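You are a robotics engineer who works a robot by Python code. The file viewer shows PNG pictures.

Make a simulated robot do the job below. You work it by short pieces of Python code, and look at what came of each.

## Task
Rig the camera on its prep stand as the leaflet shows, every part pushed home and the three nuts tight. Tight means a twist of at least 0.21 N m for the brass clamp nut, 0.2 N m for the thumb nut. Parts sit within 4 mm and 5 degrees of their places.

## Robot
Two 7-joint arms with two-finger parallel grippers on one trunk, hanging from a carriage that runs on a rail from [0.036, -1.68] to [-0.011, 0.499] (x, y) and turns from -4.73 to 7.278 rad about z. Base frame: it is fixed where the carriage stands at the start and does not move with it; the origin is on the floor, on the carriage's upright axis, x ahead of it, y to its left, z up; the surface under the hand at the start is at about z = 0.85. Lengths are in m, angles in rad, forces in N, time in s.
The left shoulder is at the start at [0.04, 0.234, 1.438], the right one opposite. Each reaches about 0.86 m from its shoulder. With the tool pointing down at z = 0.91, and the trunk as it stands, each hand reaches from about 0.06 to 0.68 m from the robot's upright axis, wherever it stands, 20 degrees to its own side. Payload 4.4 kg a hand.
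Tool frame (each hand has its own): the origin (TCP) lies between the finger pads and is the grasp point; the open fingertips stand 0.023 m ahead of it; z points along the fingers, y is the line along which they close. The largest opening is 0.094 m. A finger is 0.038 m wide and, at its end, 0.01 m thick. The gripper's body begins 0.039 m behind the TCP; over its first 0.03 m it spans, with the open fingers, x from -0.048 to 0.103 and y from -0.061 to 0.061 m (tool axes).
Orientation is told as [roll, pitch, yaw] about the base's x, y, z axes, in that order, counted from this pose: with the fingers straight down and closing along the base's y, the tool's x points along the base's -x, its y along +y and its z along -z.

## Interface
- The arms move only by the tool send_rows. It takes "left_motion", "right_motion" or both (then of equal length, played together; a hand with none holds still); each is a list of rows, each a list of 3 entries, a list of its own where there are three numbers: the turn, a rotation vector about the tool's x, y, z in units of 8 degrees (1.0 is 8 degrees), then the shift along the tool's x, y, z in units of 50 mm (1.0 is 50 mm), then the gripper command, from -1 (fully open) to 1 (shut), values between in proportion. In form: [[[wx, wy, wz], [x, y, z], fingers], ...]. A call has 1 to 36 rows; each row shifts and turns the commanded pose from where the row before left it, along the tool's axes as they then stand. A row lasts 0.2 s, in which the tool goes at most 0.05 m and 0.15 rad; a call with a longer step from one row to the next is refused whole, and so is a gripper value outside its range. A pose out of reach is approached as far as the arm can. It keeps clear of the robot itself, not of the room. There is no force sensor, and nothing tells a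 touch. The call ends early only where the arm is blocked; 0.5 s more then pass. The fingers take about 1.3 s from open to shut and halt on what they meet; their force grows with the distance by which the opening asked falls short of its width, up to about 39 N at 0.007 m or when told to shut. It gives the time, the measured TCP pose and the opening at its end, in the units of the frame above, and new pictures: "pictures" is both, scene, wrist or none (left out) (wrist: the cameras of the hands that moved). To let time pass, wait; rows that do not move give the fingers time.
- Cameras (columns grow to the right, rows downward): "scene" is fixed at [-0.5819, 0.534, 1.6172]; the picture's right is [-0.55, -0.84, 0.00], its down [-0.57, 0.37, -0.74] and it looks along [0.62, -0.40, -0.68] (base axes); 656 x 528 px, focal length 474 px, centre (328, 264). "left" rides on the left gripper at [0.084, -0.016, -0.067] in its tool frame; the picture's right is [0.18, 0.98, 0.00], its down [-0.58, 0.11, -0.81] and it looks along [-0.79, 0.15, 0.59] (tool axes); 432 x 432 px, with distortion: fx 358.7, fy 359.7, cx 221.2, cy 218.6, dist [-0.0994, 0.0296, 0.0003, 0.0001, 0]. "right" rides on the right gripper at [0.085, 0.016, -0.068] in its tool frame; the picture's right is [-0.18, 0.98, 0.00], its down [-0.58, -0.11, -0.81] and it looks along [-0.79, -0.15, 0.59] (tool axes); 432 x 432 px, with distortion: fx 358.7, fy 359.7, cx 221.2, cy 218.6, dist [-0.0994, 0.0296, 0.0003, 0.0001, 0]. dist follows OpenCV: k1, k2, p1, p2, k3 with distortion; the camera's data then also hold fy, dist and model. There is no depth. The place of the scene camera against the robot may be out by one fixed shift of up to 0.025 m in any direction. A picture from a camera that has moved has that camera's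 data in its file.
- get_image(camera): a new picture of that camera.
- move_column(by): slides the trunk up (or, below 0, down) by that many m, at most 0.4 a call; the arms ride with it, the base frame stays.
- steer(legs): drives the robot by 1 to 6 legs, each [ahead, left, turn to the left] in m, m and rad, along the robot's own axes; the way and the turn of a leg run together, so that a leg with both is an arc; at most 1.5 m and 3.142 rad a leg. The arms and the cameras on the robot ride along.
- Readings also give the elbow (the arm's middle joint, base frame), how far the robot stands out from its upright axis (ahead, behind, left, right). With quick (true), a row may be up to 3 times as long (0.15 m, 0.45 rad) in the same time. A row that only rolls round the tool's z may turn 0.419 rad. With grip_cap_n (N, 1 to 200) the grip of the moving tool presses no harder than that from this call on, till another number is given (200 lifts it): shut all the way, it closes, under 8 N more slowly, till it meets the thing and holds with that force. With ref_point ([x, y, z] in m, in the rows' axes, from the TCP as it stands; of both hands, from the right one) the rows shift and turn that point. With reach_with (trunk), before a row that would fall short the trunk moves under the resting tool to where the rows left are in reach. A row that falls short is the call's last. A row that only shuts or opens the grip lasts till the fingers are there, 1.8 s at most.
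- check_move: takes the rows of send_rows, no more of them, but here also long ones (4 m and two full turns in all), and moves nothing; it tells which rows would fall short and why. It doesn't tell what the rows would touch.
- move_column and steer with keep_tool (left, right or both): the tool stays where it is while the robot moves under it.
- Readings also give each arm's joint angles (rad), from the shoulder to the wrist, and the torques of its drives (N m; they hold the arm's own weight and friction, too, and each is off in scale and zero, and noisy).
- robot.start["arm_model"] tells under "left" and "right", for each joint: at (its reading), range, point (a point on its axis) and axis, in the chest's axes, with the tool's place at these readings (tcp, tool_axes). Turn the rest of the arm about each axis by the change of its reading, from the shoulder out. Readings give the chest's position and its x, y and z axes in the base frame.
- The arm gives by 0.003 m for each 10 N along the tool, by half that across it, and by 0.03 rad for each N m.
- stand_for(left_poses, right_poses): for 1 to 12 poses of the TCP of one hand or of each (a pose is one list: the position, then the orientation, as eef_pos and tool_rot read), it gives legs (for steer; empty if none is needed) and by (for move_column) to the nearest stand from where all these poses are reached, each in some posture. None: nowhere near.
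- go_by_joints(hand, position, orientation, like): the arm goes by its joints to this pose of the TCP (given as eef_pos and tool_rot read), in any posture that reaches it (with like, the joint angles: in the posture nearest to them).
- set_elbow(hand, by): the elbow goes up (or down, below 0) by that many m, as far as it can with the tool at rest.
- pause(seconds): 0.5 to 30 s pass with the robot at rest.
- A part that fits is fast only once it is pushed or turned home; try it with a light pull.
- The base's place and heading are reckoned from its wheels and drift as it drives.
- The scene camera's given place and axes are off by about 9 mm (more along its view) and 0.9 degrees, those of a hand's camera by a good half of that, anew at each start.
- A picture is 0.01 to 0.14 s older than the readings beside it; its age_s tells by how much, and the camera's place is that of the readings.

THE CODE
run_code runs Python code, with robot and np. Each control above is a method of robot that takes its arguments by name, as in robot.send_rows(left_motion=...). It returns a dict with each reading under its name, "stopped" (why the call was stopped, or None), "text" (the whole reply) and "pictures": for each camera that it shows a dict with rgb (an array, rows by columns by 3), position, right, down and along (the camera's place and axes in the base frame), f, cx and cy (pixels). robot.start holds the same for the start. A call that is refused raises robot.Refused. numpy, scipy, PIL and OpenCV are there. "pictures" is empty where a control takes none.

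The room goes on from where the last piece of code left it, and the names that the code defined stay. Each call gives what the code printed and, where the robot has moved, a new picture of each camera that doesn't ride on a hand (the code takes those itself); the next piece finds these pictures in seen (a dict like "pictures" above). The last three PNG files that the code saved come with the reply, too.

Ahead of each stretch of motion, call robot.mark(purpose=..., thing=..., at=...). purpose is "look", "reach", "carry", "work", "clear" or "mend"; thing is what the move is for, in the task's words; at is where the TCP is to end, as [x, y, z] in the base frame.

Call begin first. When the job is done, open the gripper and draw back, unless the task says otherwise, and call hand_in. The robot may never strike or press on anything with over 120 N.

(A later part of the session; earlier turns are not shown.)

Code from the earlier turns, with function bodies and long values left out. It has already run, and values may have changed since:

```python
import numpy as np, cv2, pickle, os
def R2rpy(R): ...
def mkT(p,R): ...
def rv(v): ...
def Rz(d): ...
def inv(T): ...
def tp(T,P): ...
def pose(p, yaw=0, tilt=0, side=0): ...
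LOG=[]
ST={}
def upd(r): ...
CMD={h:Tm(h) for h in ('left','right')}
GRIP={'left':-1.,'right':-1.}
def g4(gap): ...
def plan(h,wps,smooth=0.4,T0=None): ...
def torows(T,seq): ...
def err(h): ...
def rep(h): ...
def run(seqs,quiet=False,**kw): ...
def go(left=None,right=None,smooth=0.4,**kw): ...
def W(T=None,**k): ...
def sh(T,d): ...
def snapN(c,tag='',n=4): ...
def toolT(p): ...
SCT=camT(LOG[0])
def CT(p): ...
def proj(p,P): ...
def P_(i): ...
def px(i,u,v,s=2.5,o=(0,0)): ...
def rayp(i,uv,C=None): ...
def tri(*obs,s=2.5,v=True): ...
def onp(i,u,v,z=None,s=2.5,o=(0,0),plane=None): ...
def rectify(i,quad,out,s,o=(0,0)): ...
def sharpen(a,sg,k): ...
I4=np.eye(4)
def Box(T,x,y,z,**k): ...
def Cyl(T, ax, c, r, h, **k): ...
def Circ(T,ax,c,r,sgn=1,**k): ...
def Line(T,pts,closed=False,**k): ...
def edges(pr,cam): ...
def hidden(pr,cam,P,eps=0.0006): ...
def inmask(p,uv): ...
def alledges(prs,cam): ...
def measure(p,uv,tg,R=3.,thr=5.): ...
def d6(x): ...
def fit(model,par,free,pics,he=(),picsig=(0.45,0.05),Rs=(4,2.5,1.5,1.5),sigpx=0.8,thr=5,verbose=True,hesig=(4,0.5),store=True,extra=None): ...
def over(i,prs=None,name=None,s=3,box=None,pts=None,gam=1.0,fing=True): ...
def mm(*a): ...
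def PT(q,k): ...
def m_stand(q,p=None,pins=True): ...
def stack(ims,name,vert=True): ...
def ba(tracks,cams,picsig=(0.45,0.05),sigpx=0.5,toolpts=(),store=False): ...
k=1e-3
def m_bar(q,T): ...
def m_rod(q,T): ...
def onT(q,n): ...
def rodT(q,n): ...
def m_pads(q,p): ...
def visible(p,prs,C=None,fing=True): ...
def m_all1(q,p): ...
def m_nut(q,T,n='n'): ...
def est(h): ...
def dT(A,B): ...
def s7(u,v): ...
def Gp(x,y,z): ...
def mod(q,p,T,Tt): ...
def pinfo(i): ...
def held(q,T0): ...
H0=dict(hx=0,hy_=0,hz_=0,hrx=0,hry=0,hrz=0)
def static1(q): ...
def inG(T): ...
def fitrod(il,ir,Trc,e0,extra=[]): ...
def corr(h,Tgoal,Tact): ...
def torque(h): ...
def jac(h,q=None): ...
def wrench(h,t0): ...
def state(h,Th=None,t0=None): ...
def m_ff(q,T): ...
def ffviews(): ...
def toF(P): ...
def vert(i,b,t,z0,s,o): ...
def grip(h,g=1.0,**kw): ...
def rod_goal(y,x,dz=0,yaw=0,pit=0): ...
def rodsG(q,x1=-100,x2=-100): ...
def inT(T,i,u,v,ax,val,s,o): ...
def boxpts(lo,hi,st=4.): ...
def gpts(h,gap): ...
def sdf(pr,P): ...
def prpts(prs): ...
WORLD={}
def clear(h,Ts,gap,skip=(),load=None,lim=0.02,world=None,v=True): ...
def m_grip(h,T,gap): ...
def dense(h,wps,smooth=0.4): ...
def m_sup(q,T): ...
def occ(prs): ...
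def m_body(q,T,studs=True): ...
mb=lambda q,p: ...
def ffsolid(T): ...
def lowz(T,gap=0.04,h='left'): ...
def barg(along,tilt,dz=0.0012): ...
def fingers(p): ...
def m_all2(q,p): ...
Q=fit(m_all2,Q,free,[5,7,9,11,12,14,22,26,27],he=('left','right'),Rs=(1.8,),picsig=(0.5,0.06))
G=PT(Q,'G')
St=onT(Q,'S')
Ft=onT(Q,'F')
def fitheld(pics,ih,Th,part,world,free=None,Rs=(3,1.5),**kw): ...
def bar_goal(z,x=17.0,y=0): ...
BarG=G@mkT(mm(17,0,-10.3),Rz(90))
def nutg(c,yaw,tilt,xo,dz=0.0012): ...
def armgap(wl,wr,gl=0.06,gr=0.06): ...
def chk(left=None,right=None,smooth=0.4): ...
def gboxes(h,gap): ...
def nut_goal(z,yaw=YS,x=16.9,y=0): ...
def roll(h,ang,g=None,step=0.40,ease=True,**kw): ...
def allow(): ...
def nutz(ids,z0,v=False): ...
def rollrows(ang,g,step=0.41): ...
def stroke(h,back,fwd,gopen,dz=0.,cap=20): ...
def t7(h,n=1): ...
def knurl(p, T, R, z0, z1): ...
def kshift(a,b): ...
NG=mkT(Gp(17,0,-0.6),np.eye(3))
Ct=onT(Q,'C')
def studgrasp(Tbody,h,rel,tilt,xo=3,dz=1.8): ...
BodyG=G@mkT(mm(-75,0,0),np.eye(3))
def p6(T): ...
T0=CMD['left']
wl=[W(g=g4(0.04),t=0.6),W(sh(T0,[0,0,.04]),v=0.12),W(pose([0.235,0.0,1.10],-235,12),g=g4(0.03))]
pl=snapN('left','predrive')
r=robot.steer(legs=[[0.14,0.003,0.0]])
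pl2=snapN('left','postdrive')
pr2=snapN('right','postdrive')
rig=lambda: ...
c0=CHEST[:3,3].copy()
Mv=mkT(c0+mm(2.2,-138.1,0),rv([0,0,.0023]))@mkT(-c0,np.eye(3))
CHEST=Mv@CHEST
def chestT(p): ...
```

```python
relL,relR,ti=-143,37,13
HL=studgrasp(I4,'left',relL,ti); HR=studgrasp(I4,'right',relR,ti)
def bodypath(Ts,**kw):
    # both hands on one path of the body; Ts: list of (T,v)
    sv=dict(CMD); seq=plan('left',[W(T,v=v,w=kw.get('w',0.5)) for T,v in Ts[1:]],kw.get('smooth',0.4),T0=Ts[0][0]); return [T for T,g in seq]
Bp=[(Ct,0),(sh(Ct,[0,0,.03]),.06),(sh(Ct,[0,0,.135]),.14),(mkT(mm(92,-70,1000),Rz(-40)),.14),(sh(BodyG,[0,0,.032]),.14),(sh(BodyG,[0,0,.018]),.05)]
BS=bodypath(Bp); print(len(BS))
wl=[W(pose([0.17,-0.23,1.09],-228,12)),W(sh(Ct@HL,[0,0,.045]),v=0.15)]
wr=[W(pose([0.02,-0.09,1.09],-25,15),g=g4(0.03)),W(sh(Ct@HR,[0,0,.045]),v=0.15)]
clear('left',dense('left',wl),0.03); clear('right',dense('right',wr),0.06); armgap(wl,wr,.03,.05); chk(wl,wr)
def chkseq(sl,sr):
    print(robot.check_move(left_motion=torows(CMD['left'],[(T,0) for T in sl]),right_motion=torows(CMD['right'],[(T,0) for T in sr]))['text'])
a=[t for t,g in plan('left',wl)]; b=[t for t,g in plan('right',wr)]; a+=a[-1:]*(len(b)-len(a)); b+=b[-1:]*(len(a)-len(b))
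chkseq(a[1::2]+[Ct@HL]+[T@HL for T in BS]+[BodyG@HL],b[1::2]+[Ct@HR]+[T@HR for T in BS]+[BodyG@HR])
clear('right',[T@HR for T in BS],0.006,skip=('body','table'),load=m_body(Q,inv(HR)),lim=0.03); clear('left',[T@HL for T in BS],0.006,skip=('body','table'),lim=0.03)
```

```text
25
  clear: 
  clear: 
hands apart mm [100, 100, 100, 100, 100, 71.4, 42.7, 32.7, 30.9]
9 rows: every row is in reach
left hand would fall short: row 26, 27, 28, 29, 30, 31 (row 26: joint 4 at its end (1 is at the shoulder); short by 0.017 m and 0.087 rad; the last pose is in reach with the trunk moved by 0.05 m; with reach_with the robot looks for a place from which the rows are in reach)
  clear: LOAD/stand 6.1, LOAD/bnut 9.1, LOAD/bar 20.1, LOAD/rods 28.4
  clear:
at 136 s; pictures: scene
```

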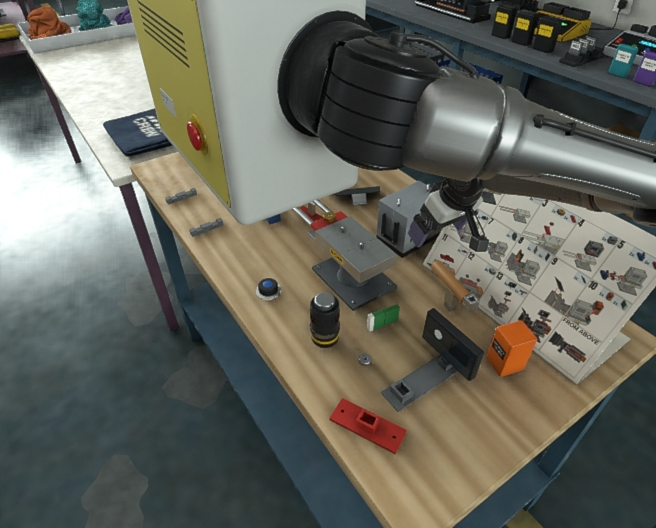

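```python
def column(by,**kw):
    global CHEST
    z0=np.mean([ST['left_eef_pos'][2],ST['right_eef_pos'][2]]); c0=ST['chest position'][2]; tr0=ST['trunk travel left (down, up)'][1]
    r=robot.move_column(by=by,**kw); upd(r); ST['text']=r['text']
    d=np.mean([ST['left_eef_pos'][2],ST['right_eef_pos'][2]])-z0; print('hands rose',d,'chest',ST['chest position'][2]-c0,'travel',tr0-ST['trunk travel left (down, up)'][1],r['stopped'])
    CHEST=sh(CHEST,[0,0,by])
    for h in CMD:
        if kw.get('keep_tool') not in (h,'both'): CMD[h]=sh(CMD[h],[0,0,by])
    rep('left'); rep('right')
robot.mark(purpose='reach',thing='camera body',at=(Ct@HL)[:3,3].tolist())
column(0.09,keep_tool='both')
a=[t for t,g in plan('left',wl)]; b=[t for t,g in plan('right',wr)]; a+=a[-1:]*(len(b)-len(a)); b+=b[-1:]*(len(a)-len(b))
chkseq(a[1::2]+[Ct@HL]+[T@HL for T in BS]+[BodyG@HL],b[1::2]+[Ct@HR]+[T@HR for T in BS]+[BodyG@HR])
```

```text
hands rose -0.0004499999999998394 chest 0.08989999999999987 travel 0.09000000000000001 None
left pos [ 0.2386 -0.137   1.0992] err mm [ 0.4  0.5 -0.8] deg [-0.04 -0.09 -0.07] gap 0.0306 q [ 0.85  0.87 -1.39  1.79  1.25 -1.31 -1.63]
right pos [-0.0762 -0.0687  1.0581] err mm [ 0.8 -0.4 -1.9] deg [ 0.1  -0.17 -0.13] gap 0.0941 q [ 1.13  0.55 -2.05  1.92  0.87 -0.75  0.13]
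every row is in reach
at 139 s; pictures: scene
```

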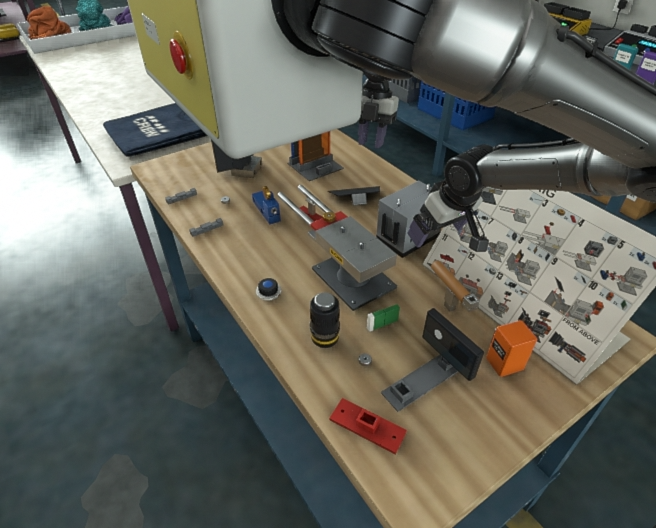

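```python
ps=snapN('scene','clearview',8)
r=go(wl,wr)
pl=snapN('left','bodypre'); pr=snapN('right','bodypre'); state('left'); state('right')
M=m_body(Q,Ct); over(pl,M,s=3); over(pr,M,s=3)
```

```text
left pos [ 0.121  -0.233   1.0454] err mm [ 1.4 -1.2 -0.6] deg [ 0.12 -0.12 -0.3 ] gap 0.0306 q [ 0.88  0.44 -1.37  1.26  1.24 -1.29 -1.61]
right pos [ 0.1053 -0.1231  1.0441] err mm [ 1.2  0.9 -1.9] deg [ 0.39 -0.09 -0.26] gap 0.0304 q [ 0.96  0.04 -1.78  1.44  0.8  -1.14  0.85]
left fused-cmd [ 0.55 -0.93 -0.91] [ 0.07 -0.14 -0.27] part F 
right fused-cmd [ 1.03  1.15 -1.83] [ 0.36 -0.08 -0.24] part F
at 141 s; pictures: scene, o61.png, o62.png
```

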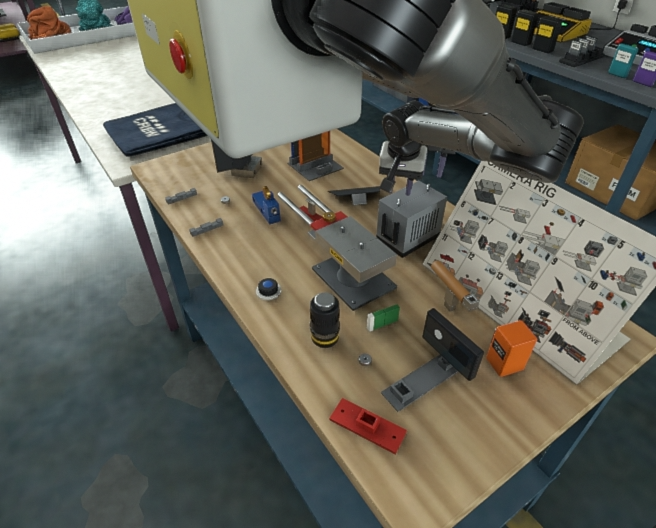

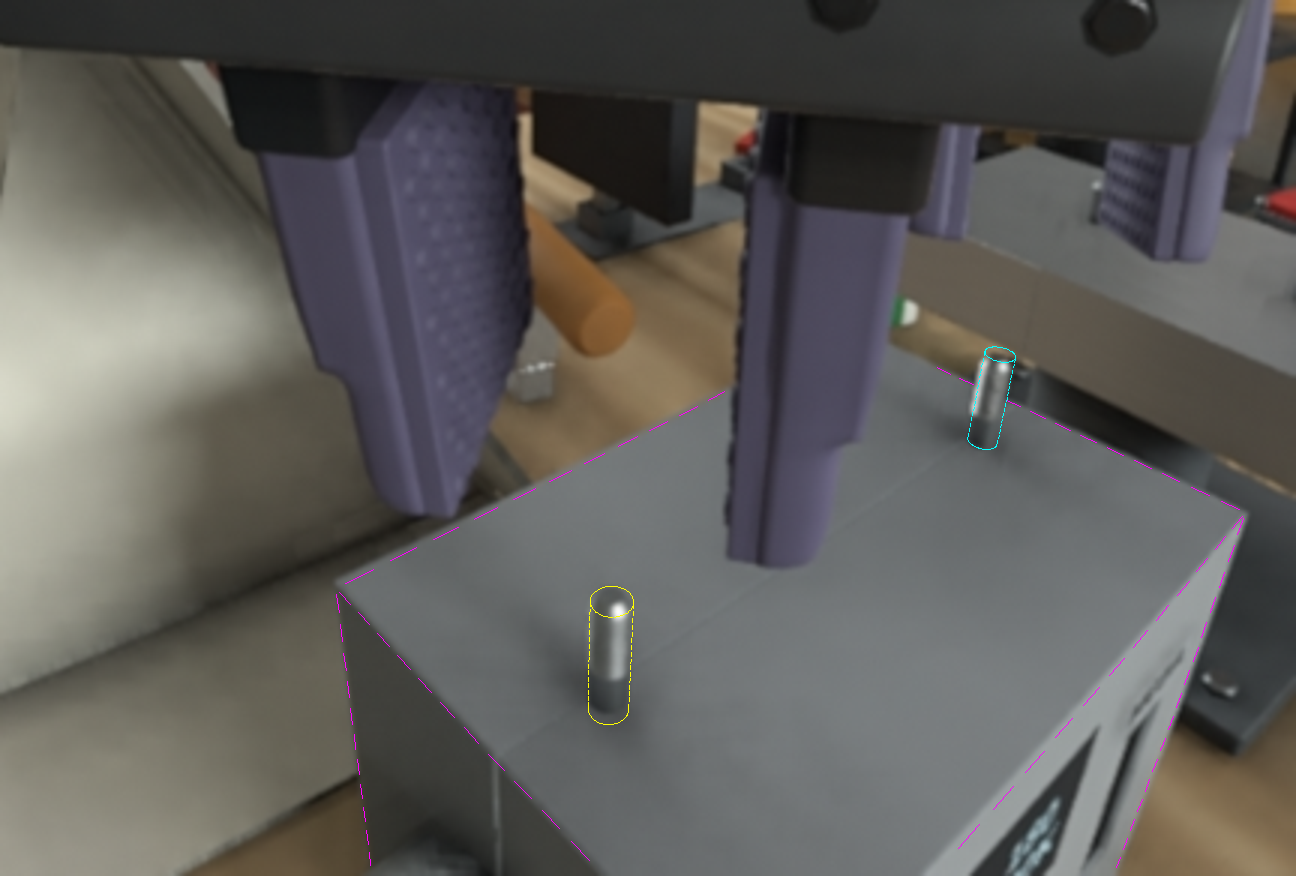

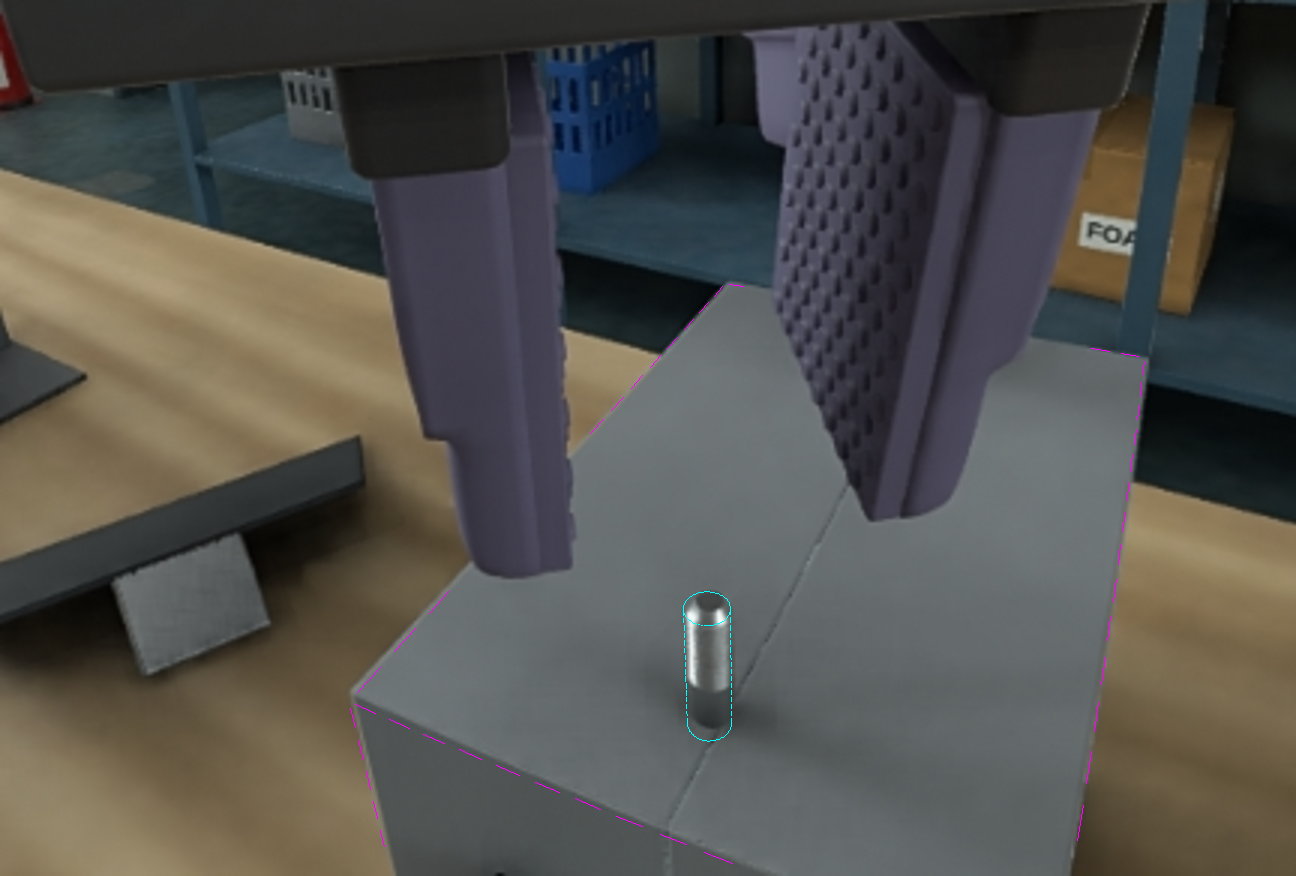

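```python
mb=lambda q,p:m_body(q,onT(q,'C'))+(rig()+m_sup(Q,St) if p['id'] in (58,59,12,36) else occ(m_stand(Q)))+(m_grip('right',toolT(LOG[62]),.03) if p['id']==61 else [])
Q=fit(mb,Q,{n:1 for n in 'Cx Cy Cyaw CL CW CH Cb Cs Csh'.split()},[58,59,61,62,12,36],Rs=(2.5,1.5),picsig=(0.6,0.08))
Ct=onT(Q,'C')
_=fit(lambda q,p:rig()+m_body(Q,Ct)+m_sup(Q,St)+m_ff(Q,Ft)[:2],Q,{'Cx':.01},[60],Rs=(2.5,1.5,1.2))
HL=studgrasp(I4,'left',relL,ti); HR=studgrasp(I4,'right',relR,ti)
OL=inv(toolT(LOG[61]))@CMD['left']; OR=inv(toolT(LOG[62]))@CMD['right']
r=go([W(Ct@HL@OL,v=0.06)],[W(Ct@HR@OR,v=0.06)])
for h,Hh in (('left',HL),('right',HR)): E=state(h); print(dT(E,Ct@Hh),'tip above top',(lowz(E,.03)-Ct[2,3])*1e3-Q['CH'])
def grip2(g,**kw):
    row=[[[0,0,0],[0,0,0],float(g)]]; r=robot.send_rows(left_motion=row,right_motion=row,**kw); upd(r); GRIP['left']=GRIP['right']=g; print('gaps',ST['left_finger_gap'],ST['right_finger_gap'])
grip2(1.0)
pl=snapN('left','bodygrip'); pr=snapN('right','bodygrip'); tl0=torque('left'); tr0=torque('right')
M=m_body(Q,Ct); over(pl,M,s=3); over(pr,M,s=3)
```

```text
Cx=111.45(0.18) Cy=-178.12(0.19) Cyaw=-84.23(0.08) CL=140.04(0.29) CW=95.74(0.19) CH=123.57(0.17) Cb=16.03(0.23) Cs=50.92(0.17) Csh=18.88(0.20)
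 pic 58 n 639 med 0.38 dpose mm [0.57 0.13 0.99] deg [ 0.04 -0.13  0.15]
 pic 59 n 810 med 0.27 dpose mm [ 0.55 -0.5  -0.05] deg [-0.01 -0.03  0.02]
 pic 61 n 240 med 0.39 dpose mm [-0.01  0.14 -0.01] deg [-0.03  0.05  0.03]
 pic 62 n 139 med 0.38 dpose mm [-0.16  0.    0.08] deg [-0.    0.02 -0.02]
 pic 12 n 902 med 0.33 dpose mm [-0.02  0.34  0.14] deg [-0.01  0.01 -0.01]
 pic 36 n 817 med 0.38 dpose mm [ 0.17 -0.68  0.31] deg [-0.11  0.08  0.03]
Cx=111.45(0.01)
 pic 60 n 1761 med 0.26 dpose mm [-2.56 -8.35 -1.74] deg [ 0.35 -0.22  0.25]
left pos [ 0.1193 -0.23    1.0029] err mm [1.2 0.2 0.1] deg [ 0.16 -0.2  -0.07] gap 0.0306 q [ 0.84  0.38 -1.38  1.13  1.22 -1.22 -1.68]
right pos [ 0.105  -0.1273  1.0017] err mm [ 1.6 -0.9 -1.9] deg [ 0.24 -0.02  0.02] gap 0.0304 q [ 0.9   0.01 -1.8   1.29  0.77 -1.05  0.8 ]
left fused-cmd [ 1.33 -0.28 -0.42] [ 0.13 -0.22 -0.04] part F 
(array([0.79, 0.51, 0.5 ]), array([ 0.09, -0.13,  0.21])) tip above top 2.231206441835738
right fused-cmd [ 1.11 -0.96 -2.3 ] [ 0.24  0.07 -0.06] part F 
(array([ 0.24, -2.1 , -0.54]), array([-0.12,  0.13,  0.2 ])) tip above top 1.1848668546075203
gaps 0.0054 0.0054
at 143 s; pictures: scene, o63.png, o64.png
```

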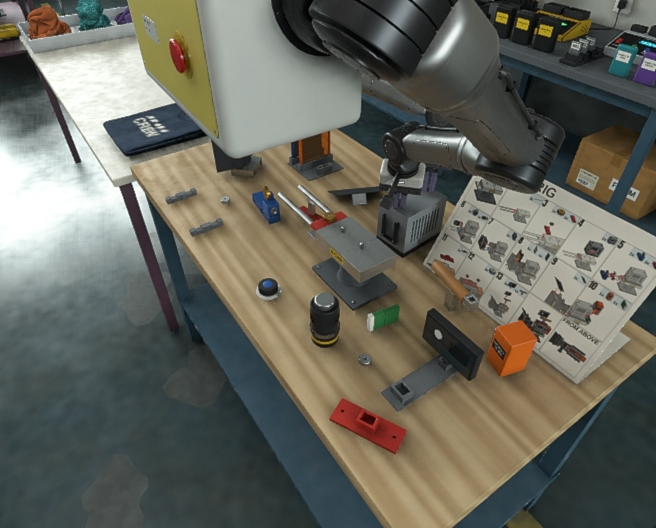

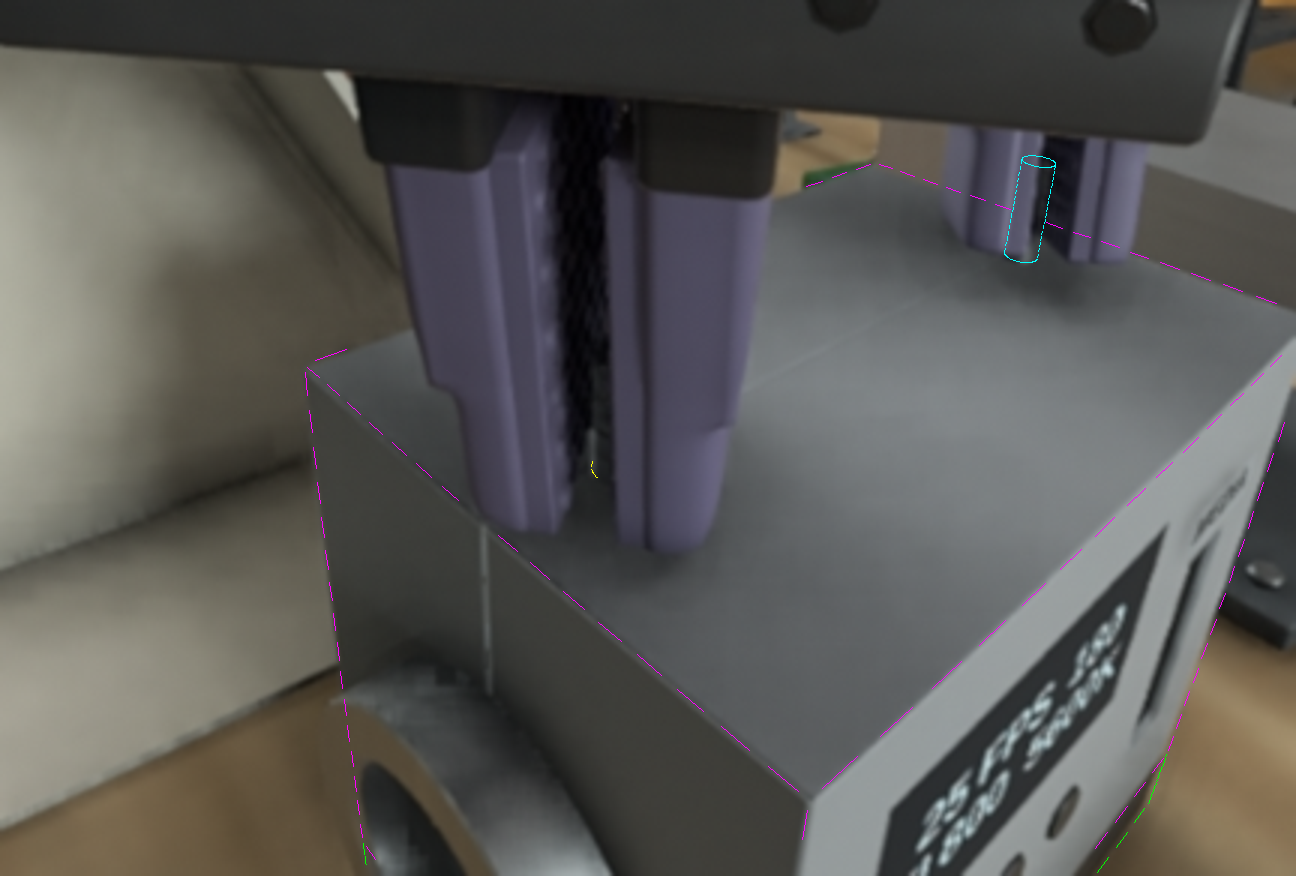

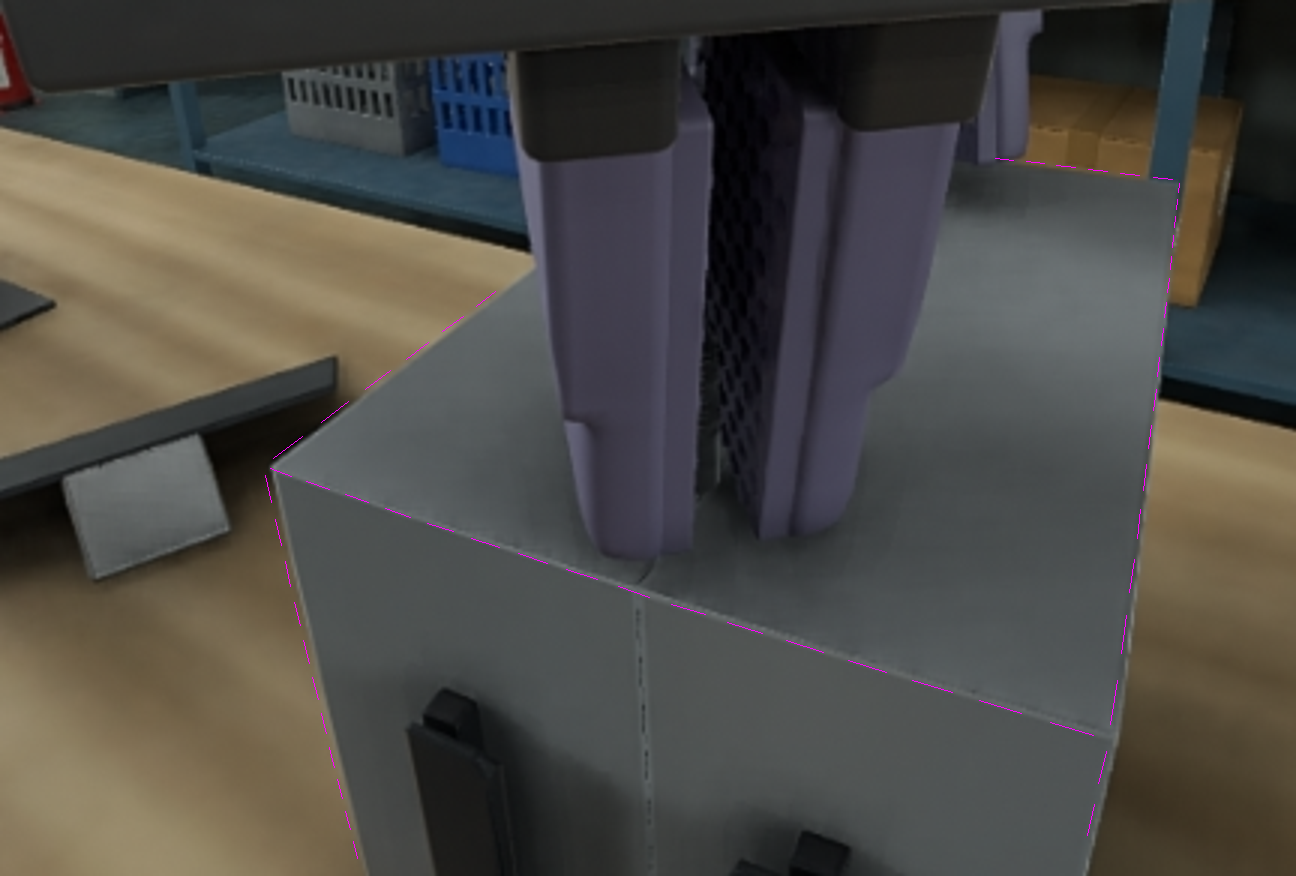

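```python
HLc=inv(Ct)@CMD['left']; HRc=inv(Ct)@CMD['right']; BCMD=Ct.copy()
def bodygo(wps,smooth=0.4,w=0.5):
    global BCMD
    seq=[T for T,g in plan('left',[W(T,v=v,w=w) for T,v in wps],smooth,T0=BCMD)]
    r=run({'left':[(T@HLc,1.) for T in seq],'right':[(T@HRc,1.) for T in seq]}); BCMD=seq[-1]; return r
def fitbody(il,ir,T0,extra=[],sc=None,v=True,free=None):
    def m(q,p):
        o=m_body(Q,held(q,T0),studs=False)+extra
        if p['id']!=il: o+=m_grip('left',p['all'][il],.006)
        if p['id']!=ir: o+=m_grip('right',p['all'][ir],.006)
        return o
    sv=SCT.copy()
    q=fit(m,dict(H0),free or dict(hx=3,hy_=3,hz_=3,hrx=1,hry=1,hrz=1),[il,ir]+([sc] if sc else []),Rs=(3.5,2,1.5),picsig=(0.5,0.06),verbose=v)
    return held(q,T0)
robot.mark(purpose='carry',thing='camera body',at=(BodyG@HL)[:3,3].tolist())
r=bodygo([(sh(Ct,[0,0,.03]),.05)])
pl=snapN('left','bodylift'); pr=snapN('right','bodylift'); print(wrench('left',tl0),wrench('right',tr0))
Tb=fitbody(pl['id'],pr['id'],sh(Ct,[0,0,.029])); print(dT(Tb,Ct))
for a,b in ((63,pl['id']),(64,pr['id'])): print('in hand change',dT(inv(toolT(LOG[b]))@Tb,inv(toolT(LOG[a]))@Ct))
M=m_body(Q,Tb); stack([over(pl,M,s=2.2,name=False),over(pr,M,s=2.2,name=False)],'a.png',vert=False)
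```

```text
left pos [ 0.1203 -0.2309  1.0309] err mm [ 2.2 -0.7 -1.9] deg [ 0.25 -0.12 -0.07] gap 0.0054 q [ 0.86  0.42 -1.37  1.23  1.23 -1.27 -1.63]
right pos [ 0.1039 -0.1266  1.029 ] err mm [ 0.5 -0.2 -4.6] deg [ 0.35 -0.22 -0.04] gap 0.0054 q [ 0.94  0.04 -1.79  1.39  0.79 -1.1   0.83]
[-3.23 -2.64  4.69  0.86 -0.28 -0.17] [ 3.12  0.02 14.71  0.06  0.2   0.04]
hx=-0.95(0.43) hy_=-0.41(0.42) hz_=-1.58(0.38) hrx=0.06(0.10) hry=0.37(0.09) hrz=1.78(0.08)
 pic 65 n 88 med 0.25 dpose mm [ 0.17 -0.19 -0.39] deg [-0.02  0.   -0.02]
 pic 66 n 56 med 0.22 dpose mm [-0.14  0.15  0.44] deg [ 0.   -0.    0.01]
(array([-0.51,  0.9 , 27.42]), array([ 0.37, -0.02,  1.78]))
in hand change (array([-1.47,  1.28,  1.15]), array([-0.23, -0.2 , -1.91]))
in hand change (array([-1.74,  0.88,  0.99]), array([-0.65, -0.08, -1.83]))
at 145 s; pictures: scene, a.png
```

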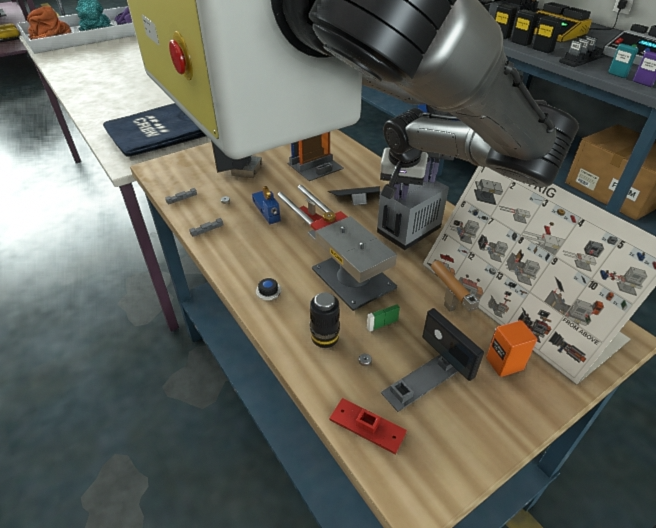

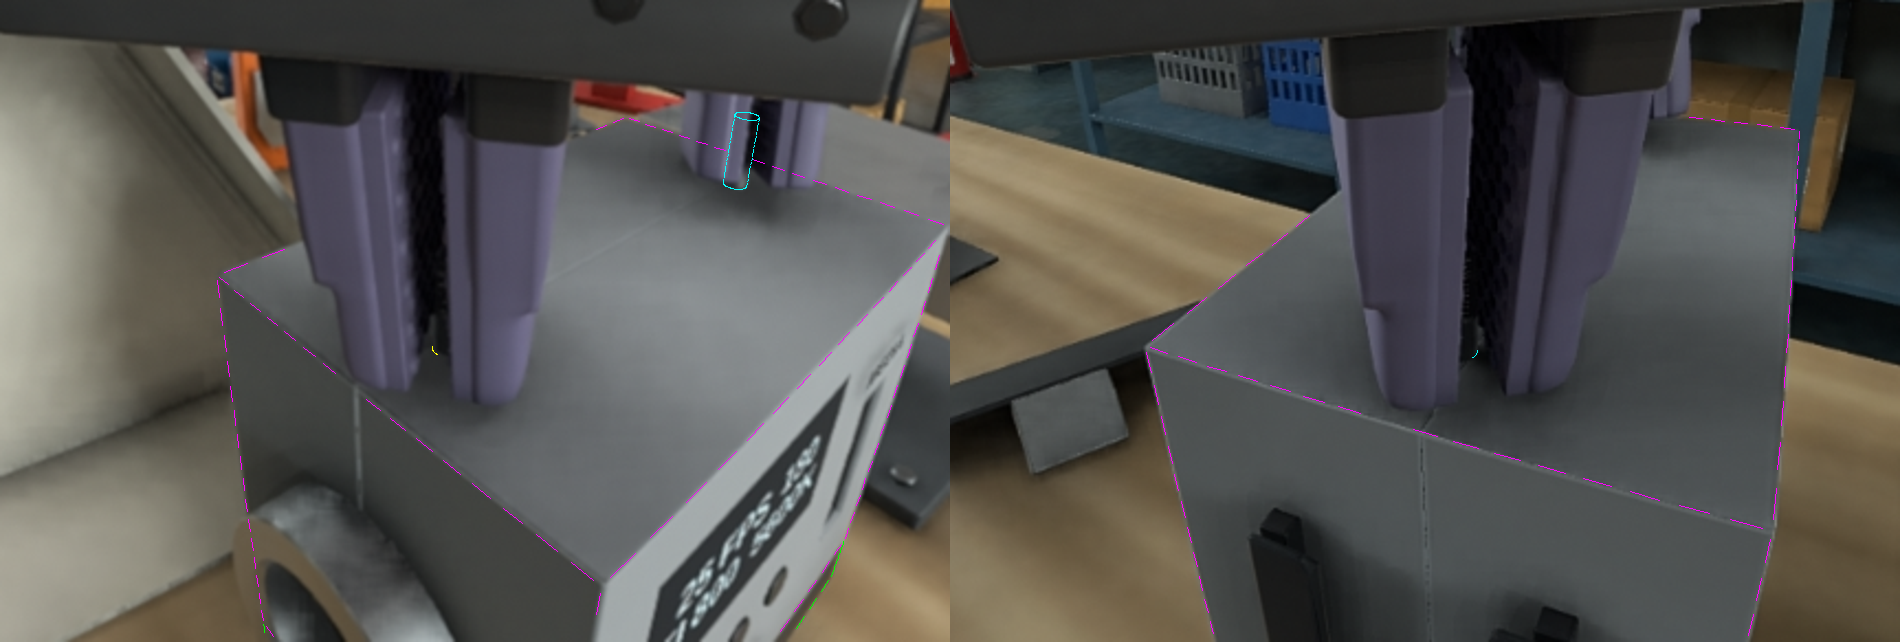

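```python
pl2=snapN('left','bodylift2',1); pr2=snapN('right','bodylift2',1)
def flow(a,b):
    f=cv2.calcOpticalFlowFarneback(cv2.cvtColor(a['rgb'],cv2.COLOR_RGB2GRAY),cv2.cvtColor(b['rgb'],cv2.COLOR_RGB2GRAY),None,.5,2,25,3,7,1.5,0); return f
f=flow(pl,pl2); d=f[40:90,60:120].reshape(-1,2).mean(0); print('left picture shift px',d)
if np.linalg.norm(d)<1.5:
    D=inv(Tb)@BCMD   # commanded frame relative to the real body
    Bp=[(sh(Ct,[0,0,.138]),.14),(mkT(mm(92,-70,1003),Rz(-42)),.16),(sh(BodyG,[0,0,.032])@D,.16),(sh(BodyG,[0,0,.017])@D,.05)]
    r=bodygo(Bp,w=0.55)
    pl=snapN('left','bodystage',2); pr=snapN('right','bodystage',2); ps=snapN('scene','bodystage',3)
    Tb=fitbody(pl['id'],pr['id'],sh(BodyG,[0,0,.017]),rig()); print('body',inG(Tb))
    for a,b in ((63,pl['id']),(64,pr['id'])): print('in hand change',dT(inv(toolT(LOG[b]))@Tb,inv(toolT(LOG[a]))@Ct))
    M=m_body(Q,Tb)+rig(); stack([over(pl,M,s=2.2,name=False),over(pr,M,s=2.2,name=False)],'a.png',vert=False); over(ps,M,s=9,box=(290,130,430,320))
```

```text
left picture shift px [ 0.0138 -0.0134]
left pos [0.1278 0.032  1.1342] err mm [ 1.1 -0.1 -0. ] deg [-0.14 -0.16  0.18] gap 0.0054 q [ 0.41  0.8  -1.28  2.42  0.5  -1.52  0.49]
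right pos [0.0223 0.029  1.1339] err mm [ 0.4  0.  -0.5] deg [0.17 0.23 0.11] gap 0.0054 q [ 1.25  0.22 -2.04  2.1   1.04 -1.07 -0.2 ]
hx=-0.65(0.48) hy_=-1.64(0.32) hz_=3.10(0.44) hrx=-0.52(0.20) hry=0.14(0.18) hrz=-0.48(0.13)
 pic 69 n 71 med 0.2 dpose mm [-0.08  0.48 -0.25] deg [ 0.03 -0.   -0.01]
 pic 70 n 50 med 0.36 dpose mm [ 0.02 -0.06  0.19] deg [-0.01 -0.    0.  ]
body (array([-75.65,  -1.64,  20.1 ]), array([-0.52,  0.14, -0.48]))
in hand change (array([-1.67, -0.25,  0.79]), array([ 0.02, -0.69, -1.23]))
in hand change (array([-0.04, -0.09,  1.69]), array([-0.31,  0.34, -1.28]))
at 149 s; pictures: scene, a.png, o71.png
```

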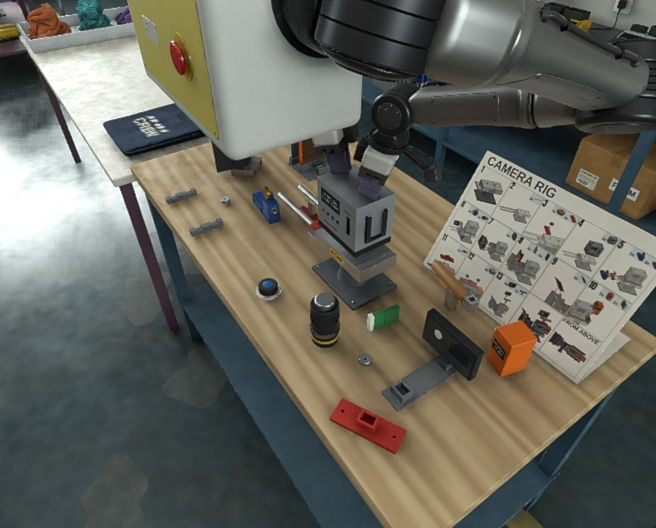

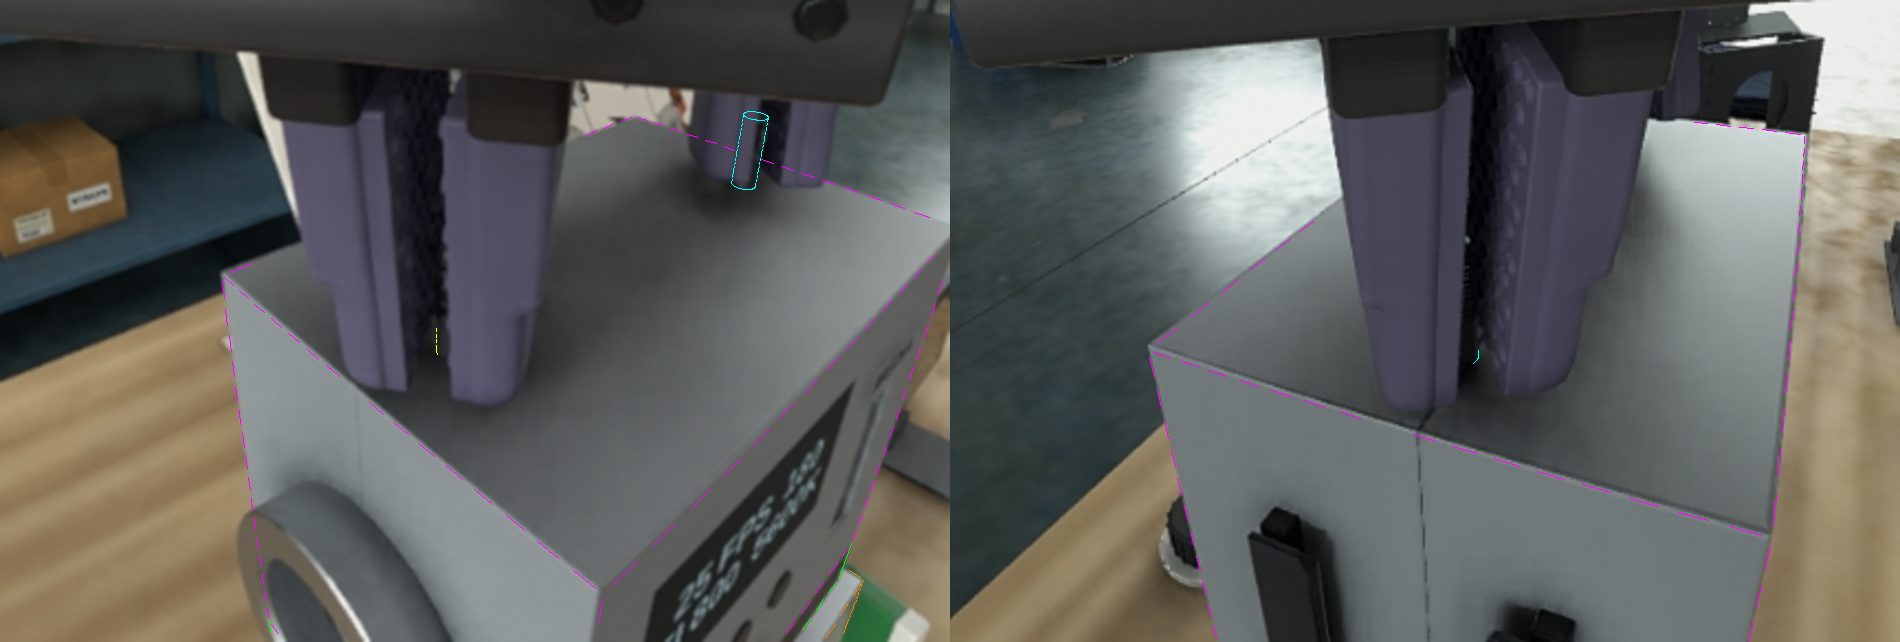

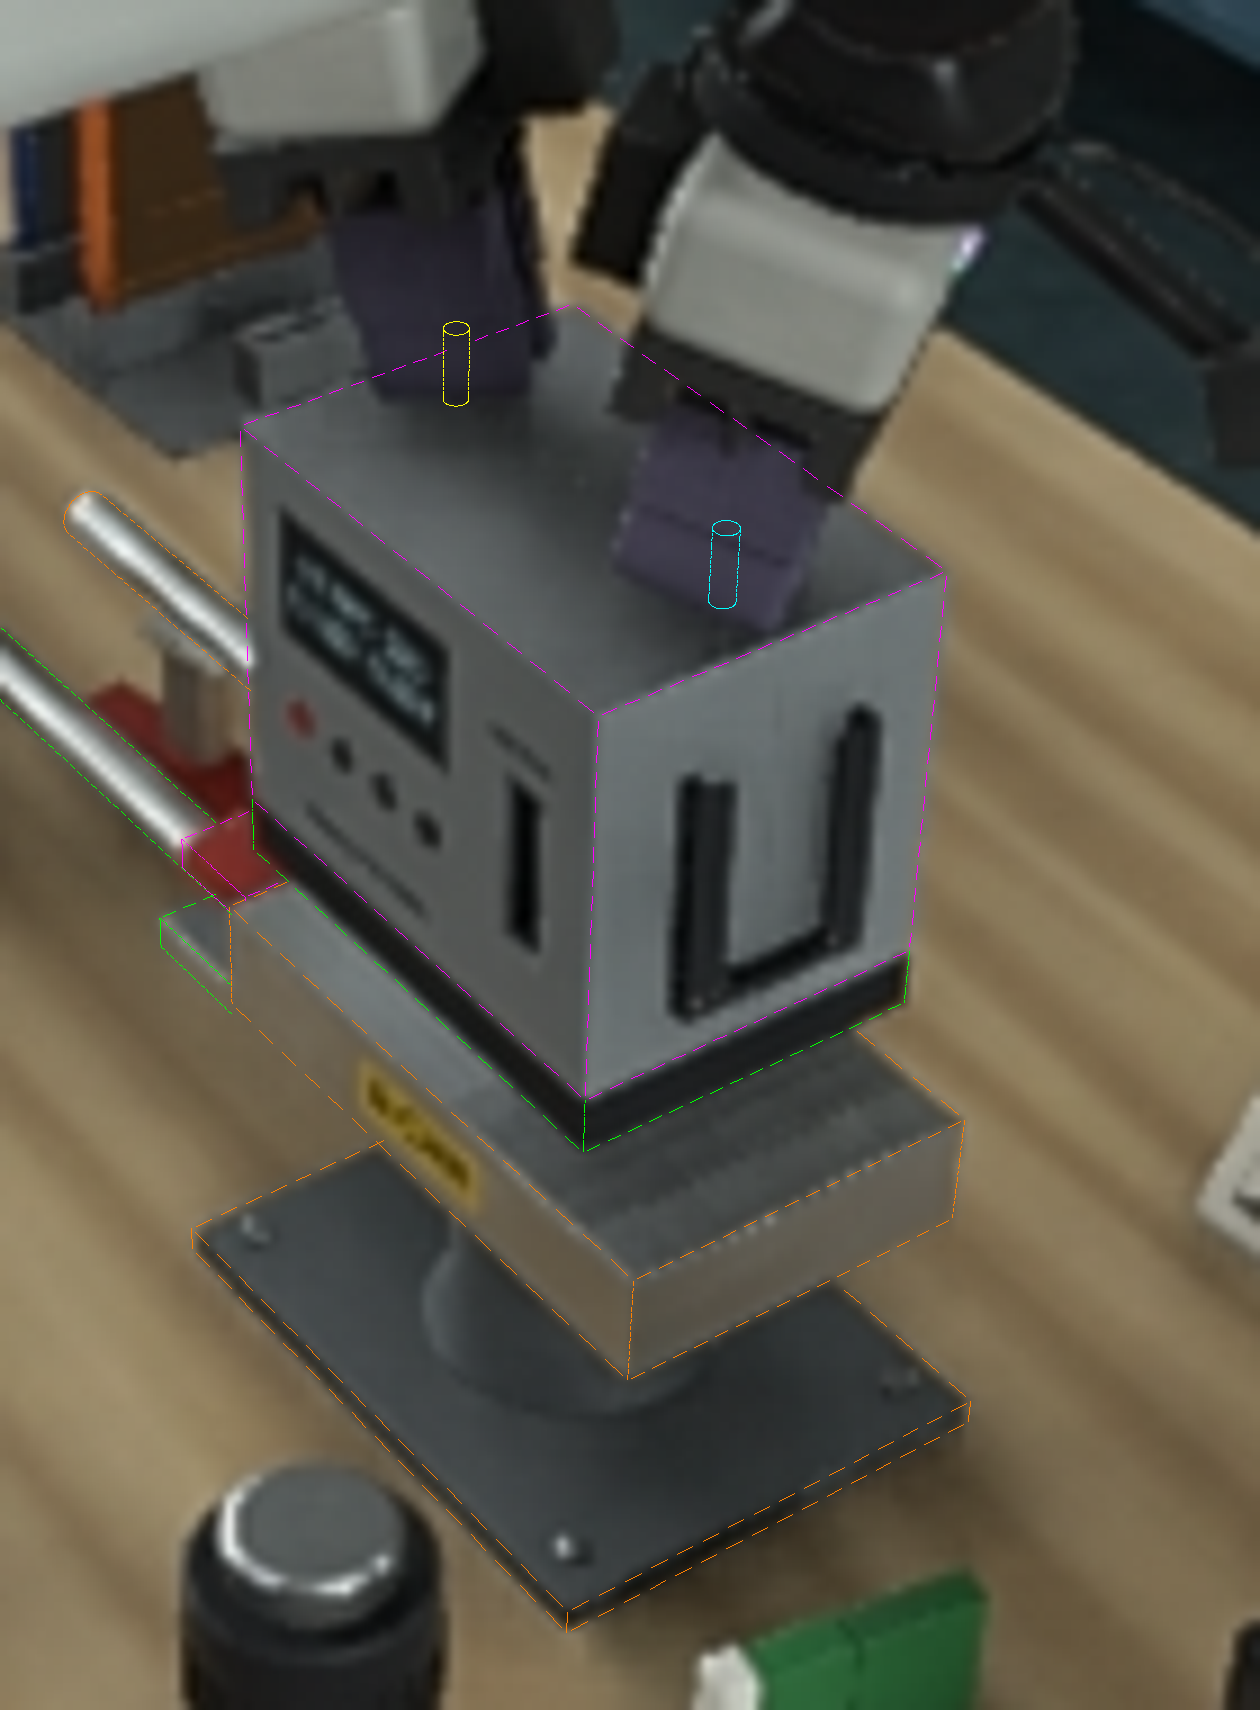

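```python
Tb=fitbody(69,70,Tb,rig(),sc=71); print('body',inG(Tb))
D=inv(Tb)@BCMD; tl1=torque('left'); tr1=torque('right')
def bodyest(ref):
    Es=[est(h)@inv(toolT(LOG[i]))@ref for h,i in (('left',69),('right',70))]; print('body by left',*inG(Es[0]),'by right',*inG(Es[1]),'F',wrench('left',tl1)[:3],wrench('right',tr1)[:3])
Tb0=Tb.copy()
r=bodygo([(sh(BodyG,[0,0,.0145])@D,.015),(sh(BodyG,[0,0,.005])@D,.015)],smooth=0.2); bodyest(Tb0)
```

```text
hx=-0.21(0.35) hy_=-0.27(0.25) hz_=0.60(0.32) hrx=0.03(0.09) hry=-0.03(0.09) hrz=-0.30(0.09)
 pic 69 n 111 med 0.23 dpose mm [-0.13  0.45 -0.04] deg [ 0.03  0.04 -0.02]
 pic 70 n 55 med 0.21 dpose mm [-0.12 -0.07 -0.21] deg [-0.02 -0.02  0.02]
 pic 71 n 697 med 0.23 dpose mm [-3.19 -3.11  1.04] deg [ 0.09 -0.05  0.23]
body (array([-75.86,  -1.9 ,  20.7 ]), array([-0.49,  0.1 , -0.79]))
left pos [0.1283 0.0338 1.1178] err mm [ 1.   0.3 -0.8] deg [ 0.04 -0.21 -0.02] gap 0.0054 q [ 0.39  0.8  -1.29  2.38  0.48 -1.49  0.49]
right pos [0.0231 0.0303 1.1176] err mm [ 0.6  1.4 -1. ] deg [0.03 0.3  0.2 ] gap 0.0054 q [ 1.22  0.22 -2.06  2.06  1.04 -1.04 -0.24]
body by left [-74.59   0.42   4.08] [ 0.12 -0.05 -0.06] by right [-75.1    0.73   4.48] [-0.03  0.17  0.04] F [0.9  2.33 1.18] [-2.06  0.72  2.41]
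at 151 s; pictures: scene
```

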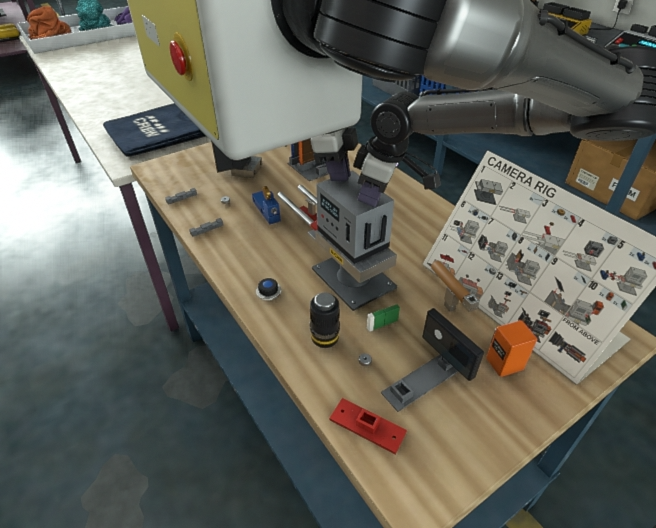

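```python
robot.mark(purpose='work',thing='camera body',at=(BodyG@HL)[:3,3].tolist())
r=bodygo([(sh(BodyG,[0,0,-.006])@D,.015)],smooth=0.2); bodyest(Tb0)
pl=snapN('left','bodyhome',2); pr=snapN('right','bodyhome',2); ps=snapN('scene','bodyhome',4)
Tb=fitbody(pl['id'],pr['id'],BodyG,rig(),sc=ps['id']); print('body',inG(Tb))
over(ps,m_body(Q,Tb)+rig(),s=9,box=(290,150,430,320))
```

```text
left pos [0.1282 0.0334 1.1152] err mm [ 0.9 -0.1  7.6] deg [ 0.04 -0.21 -0.08] gap 0.0054 q [ 0.38  0.8  -1.29  2.37  0.47 -1.48  0.49]
right pos [0.0225 0.0291 1.1139] err mm [-0.   0.2  6.3] deg [0.27 0.27 0.18] gap 0.0054 q [ 1.21  0.22 -2.06  2.05  1.03 -1.04 -0.24]
body by left [-74.6    0.7    0.77] [ 0.14 -0.07 -0.18] by right [-74.94   0.36   0.47] [ 0.1   0.05 -0.03] F [  0.94  -0.96 -18.79] [  3.14  -2.47 -18.96]
hx=-0.04(0.37) hy_=0.42(0.24) hz_=0.40(0.33) hrx=0.09(0.09) hry=0.04(0.09) hrz=0.29(0.08)
 pic 72 n 117 med 0.27 dpose mm [-0.16  0.23 -0.37] deg [ 0.01  0.03 -0.01]
 pic 73 n 56 med 0.15 dpose mm [-0.14 -0.21 -0.05] deg [-0.02 -0.03  0.01]
 pic 74 n 696 med 0.27 dpose mm [-1.33  0.83 -1.2 ] deg [-0.1  -0.06  0.05]
body (array([-75.04,   0.42,   0.4 ]), array([0.09, 0.04, 0.29]))
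at 152 s; pictures: scene, o74.png
```

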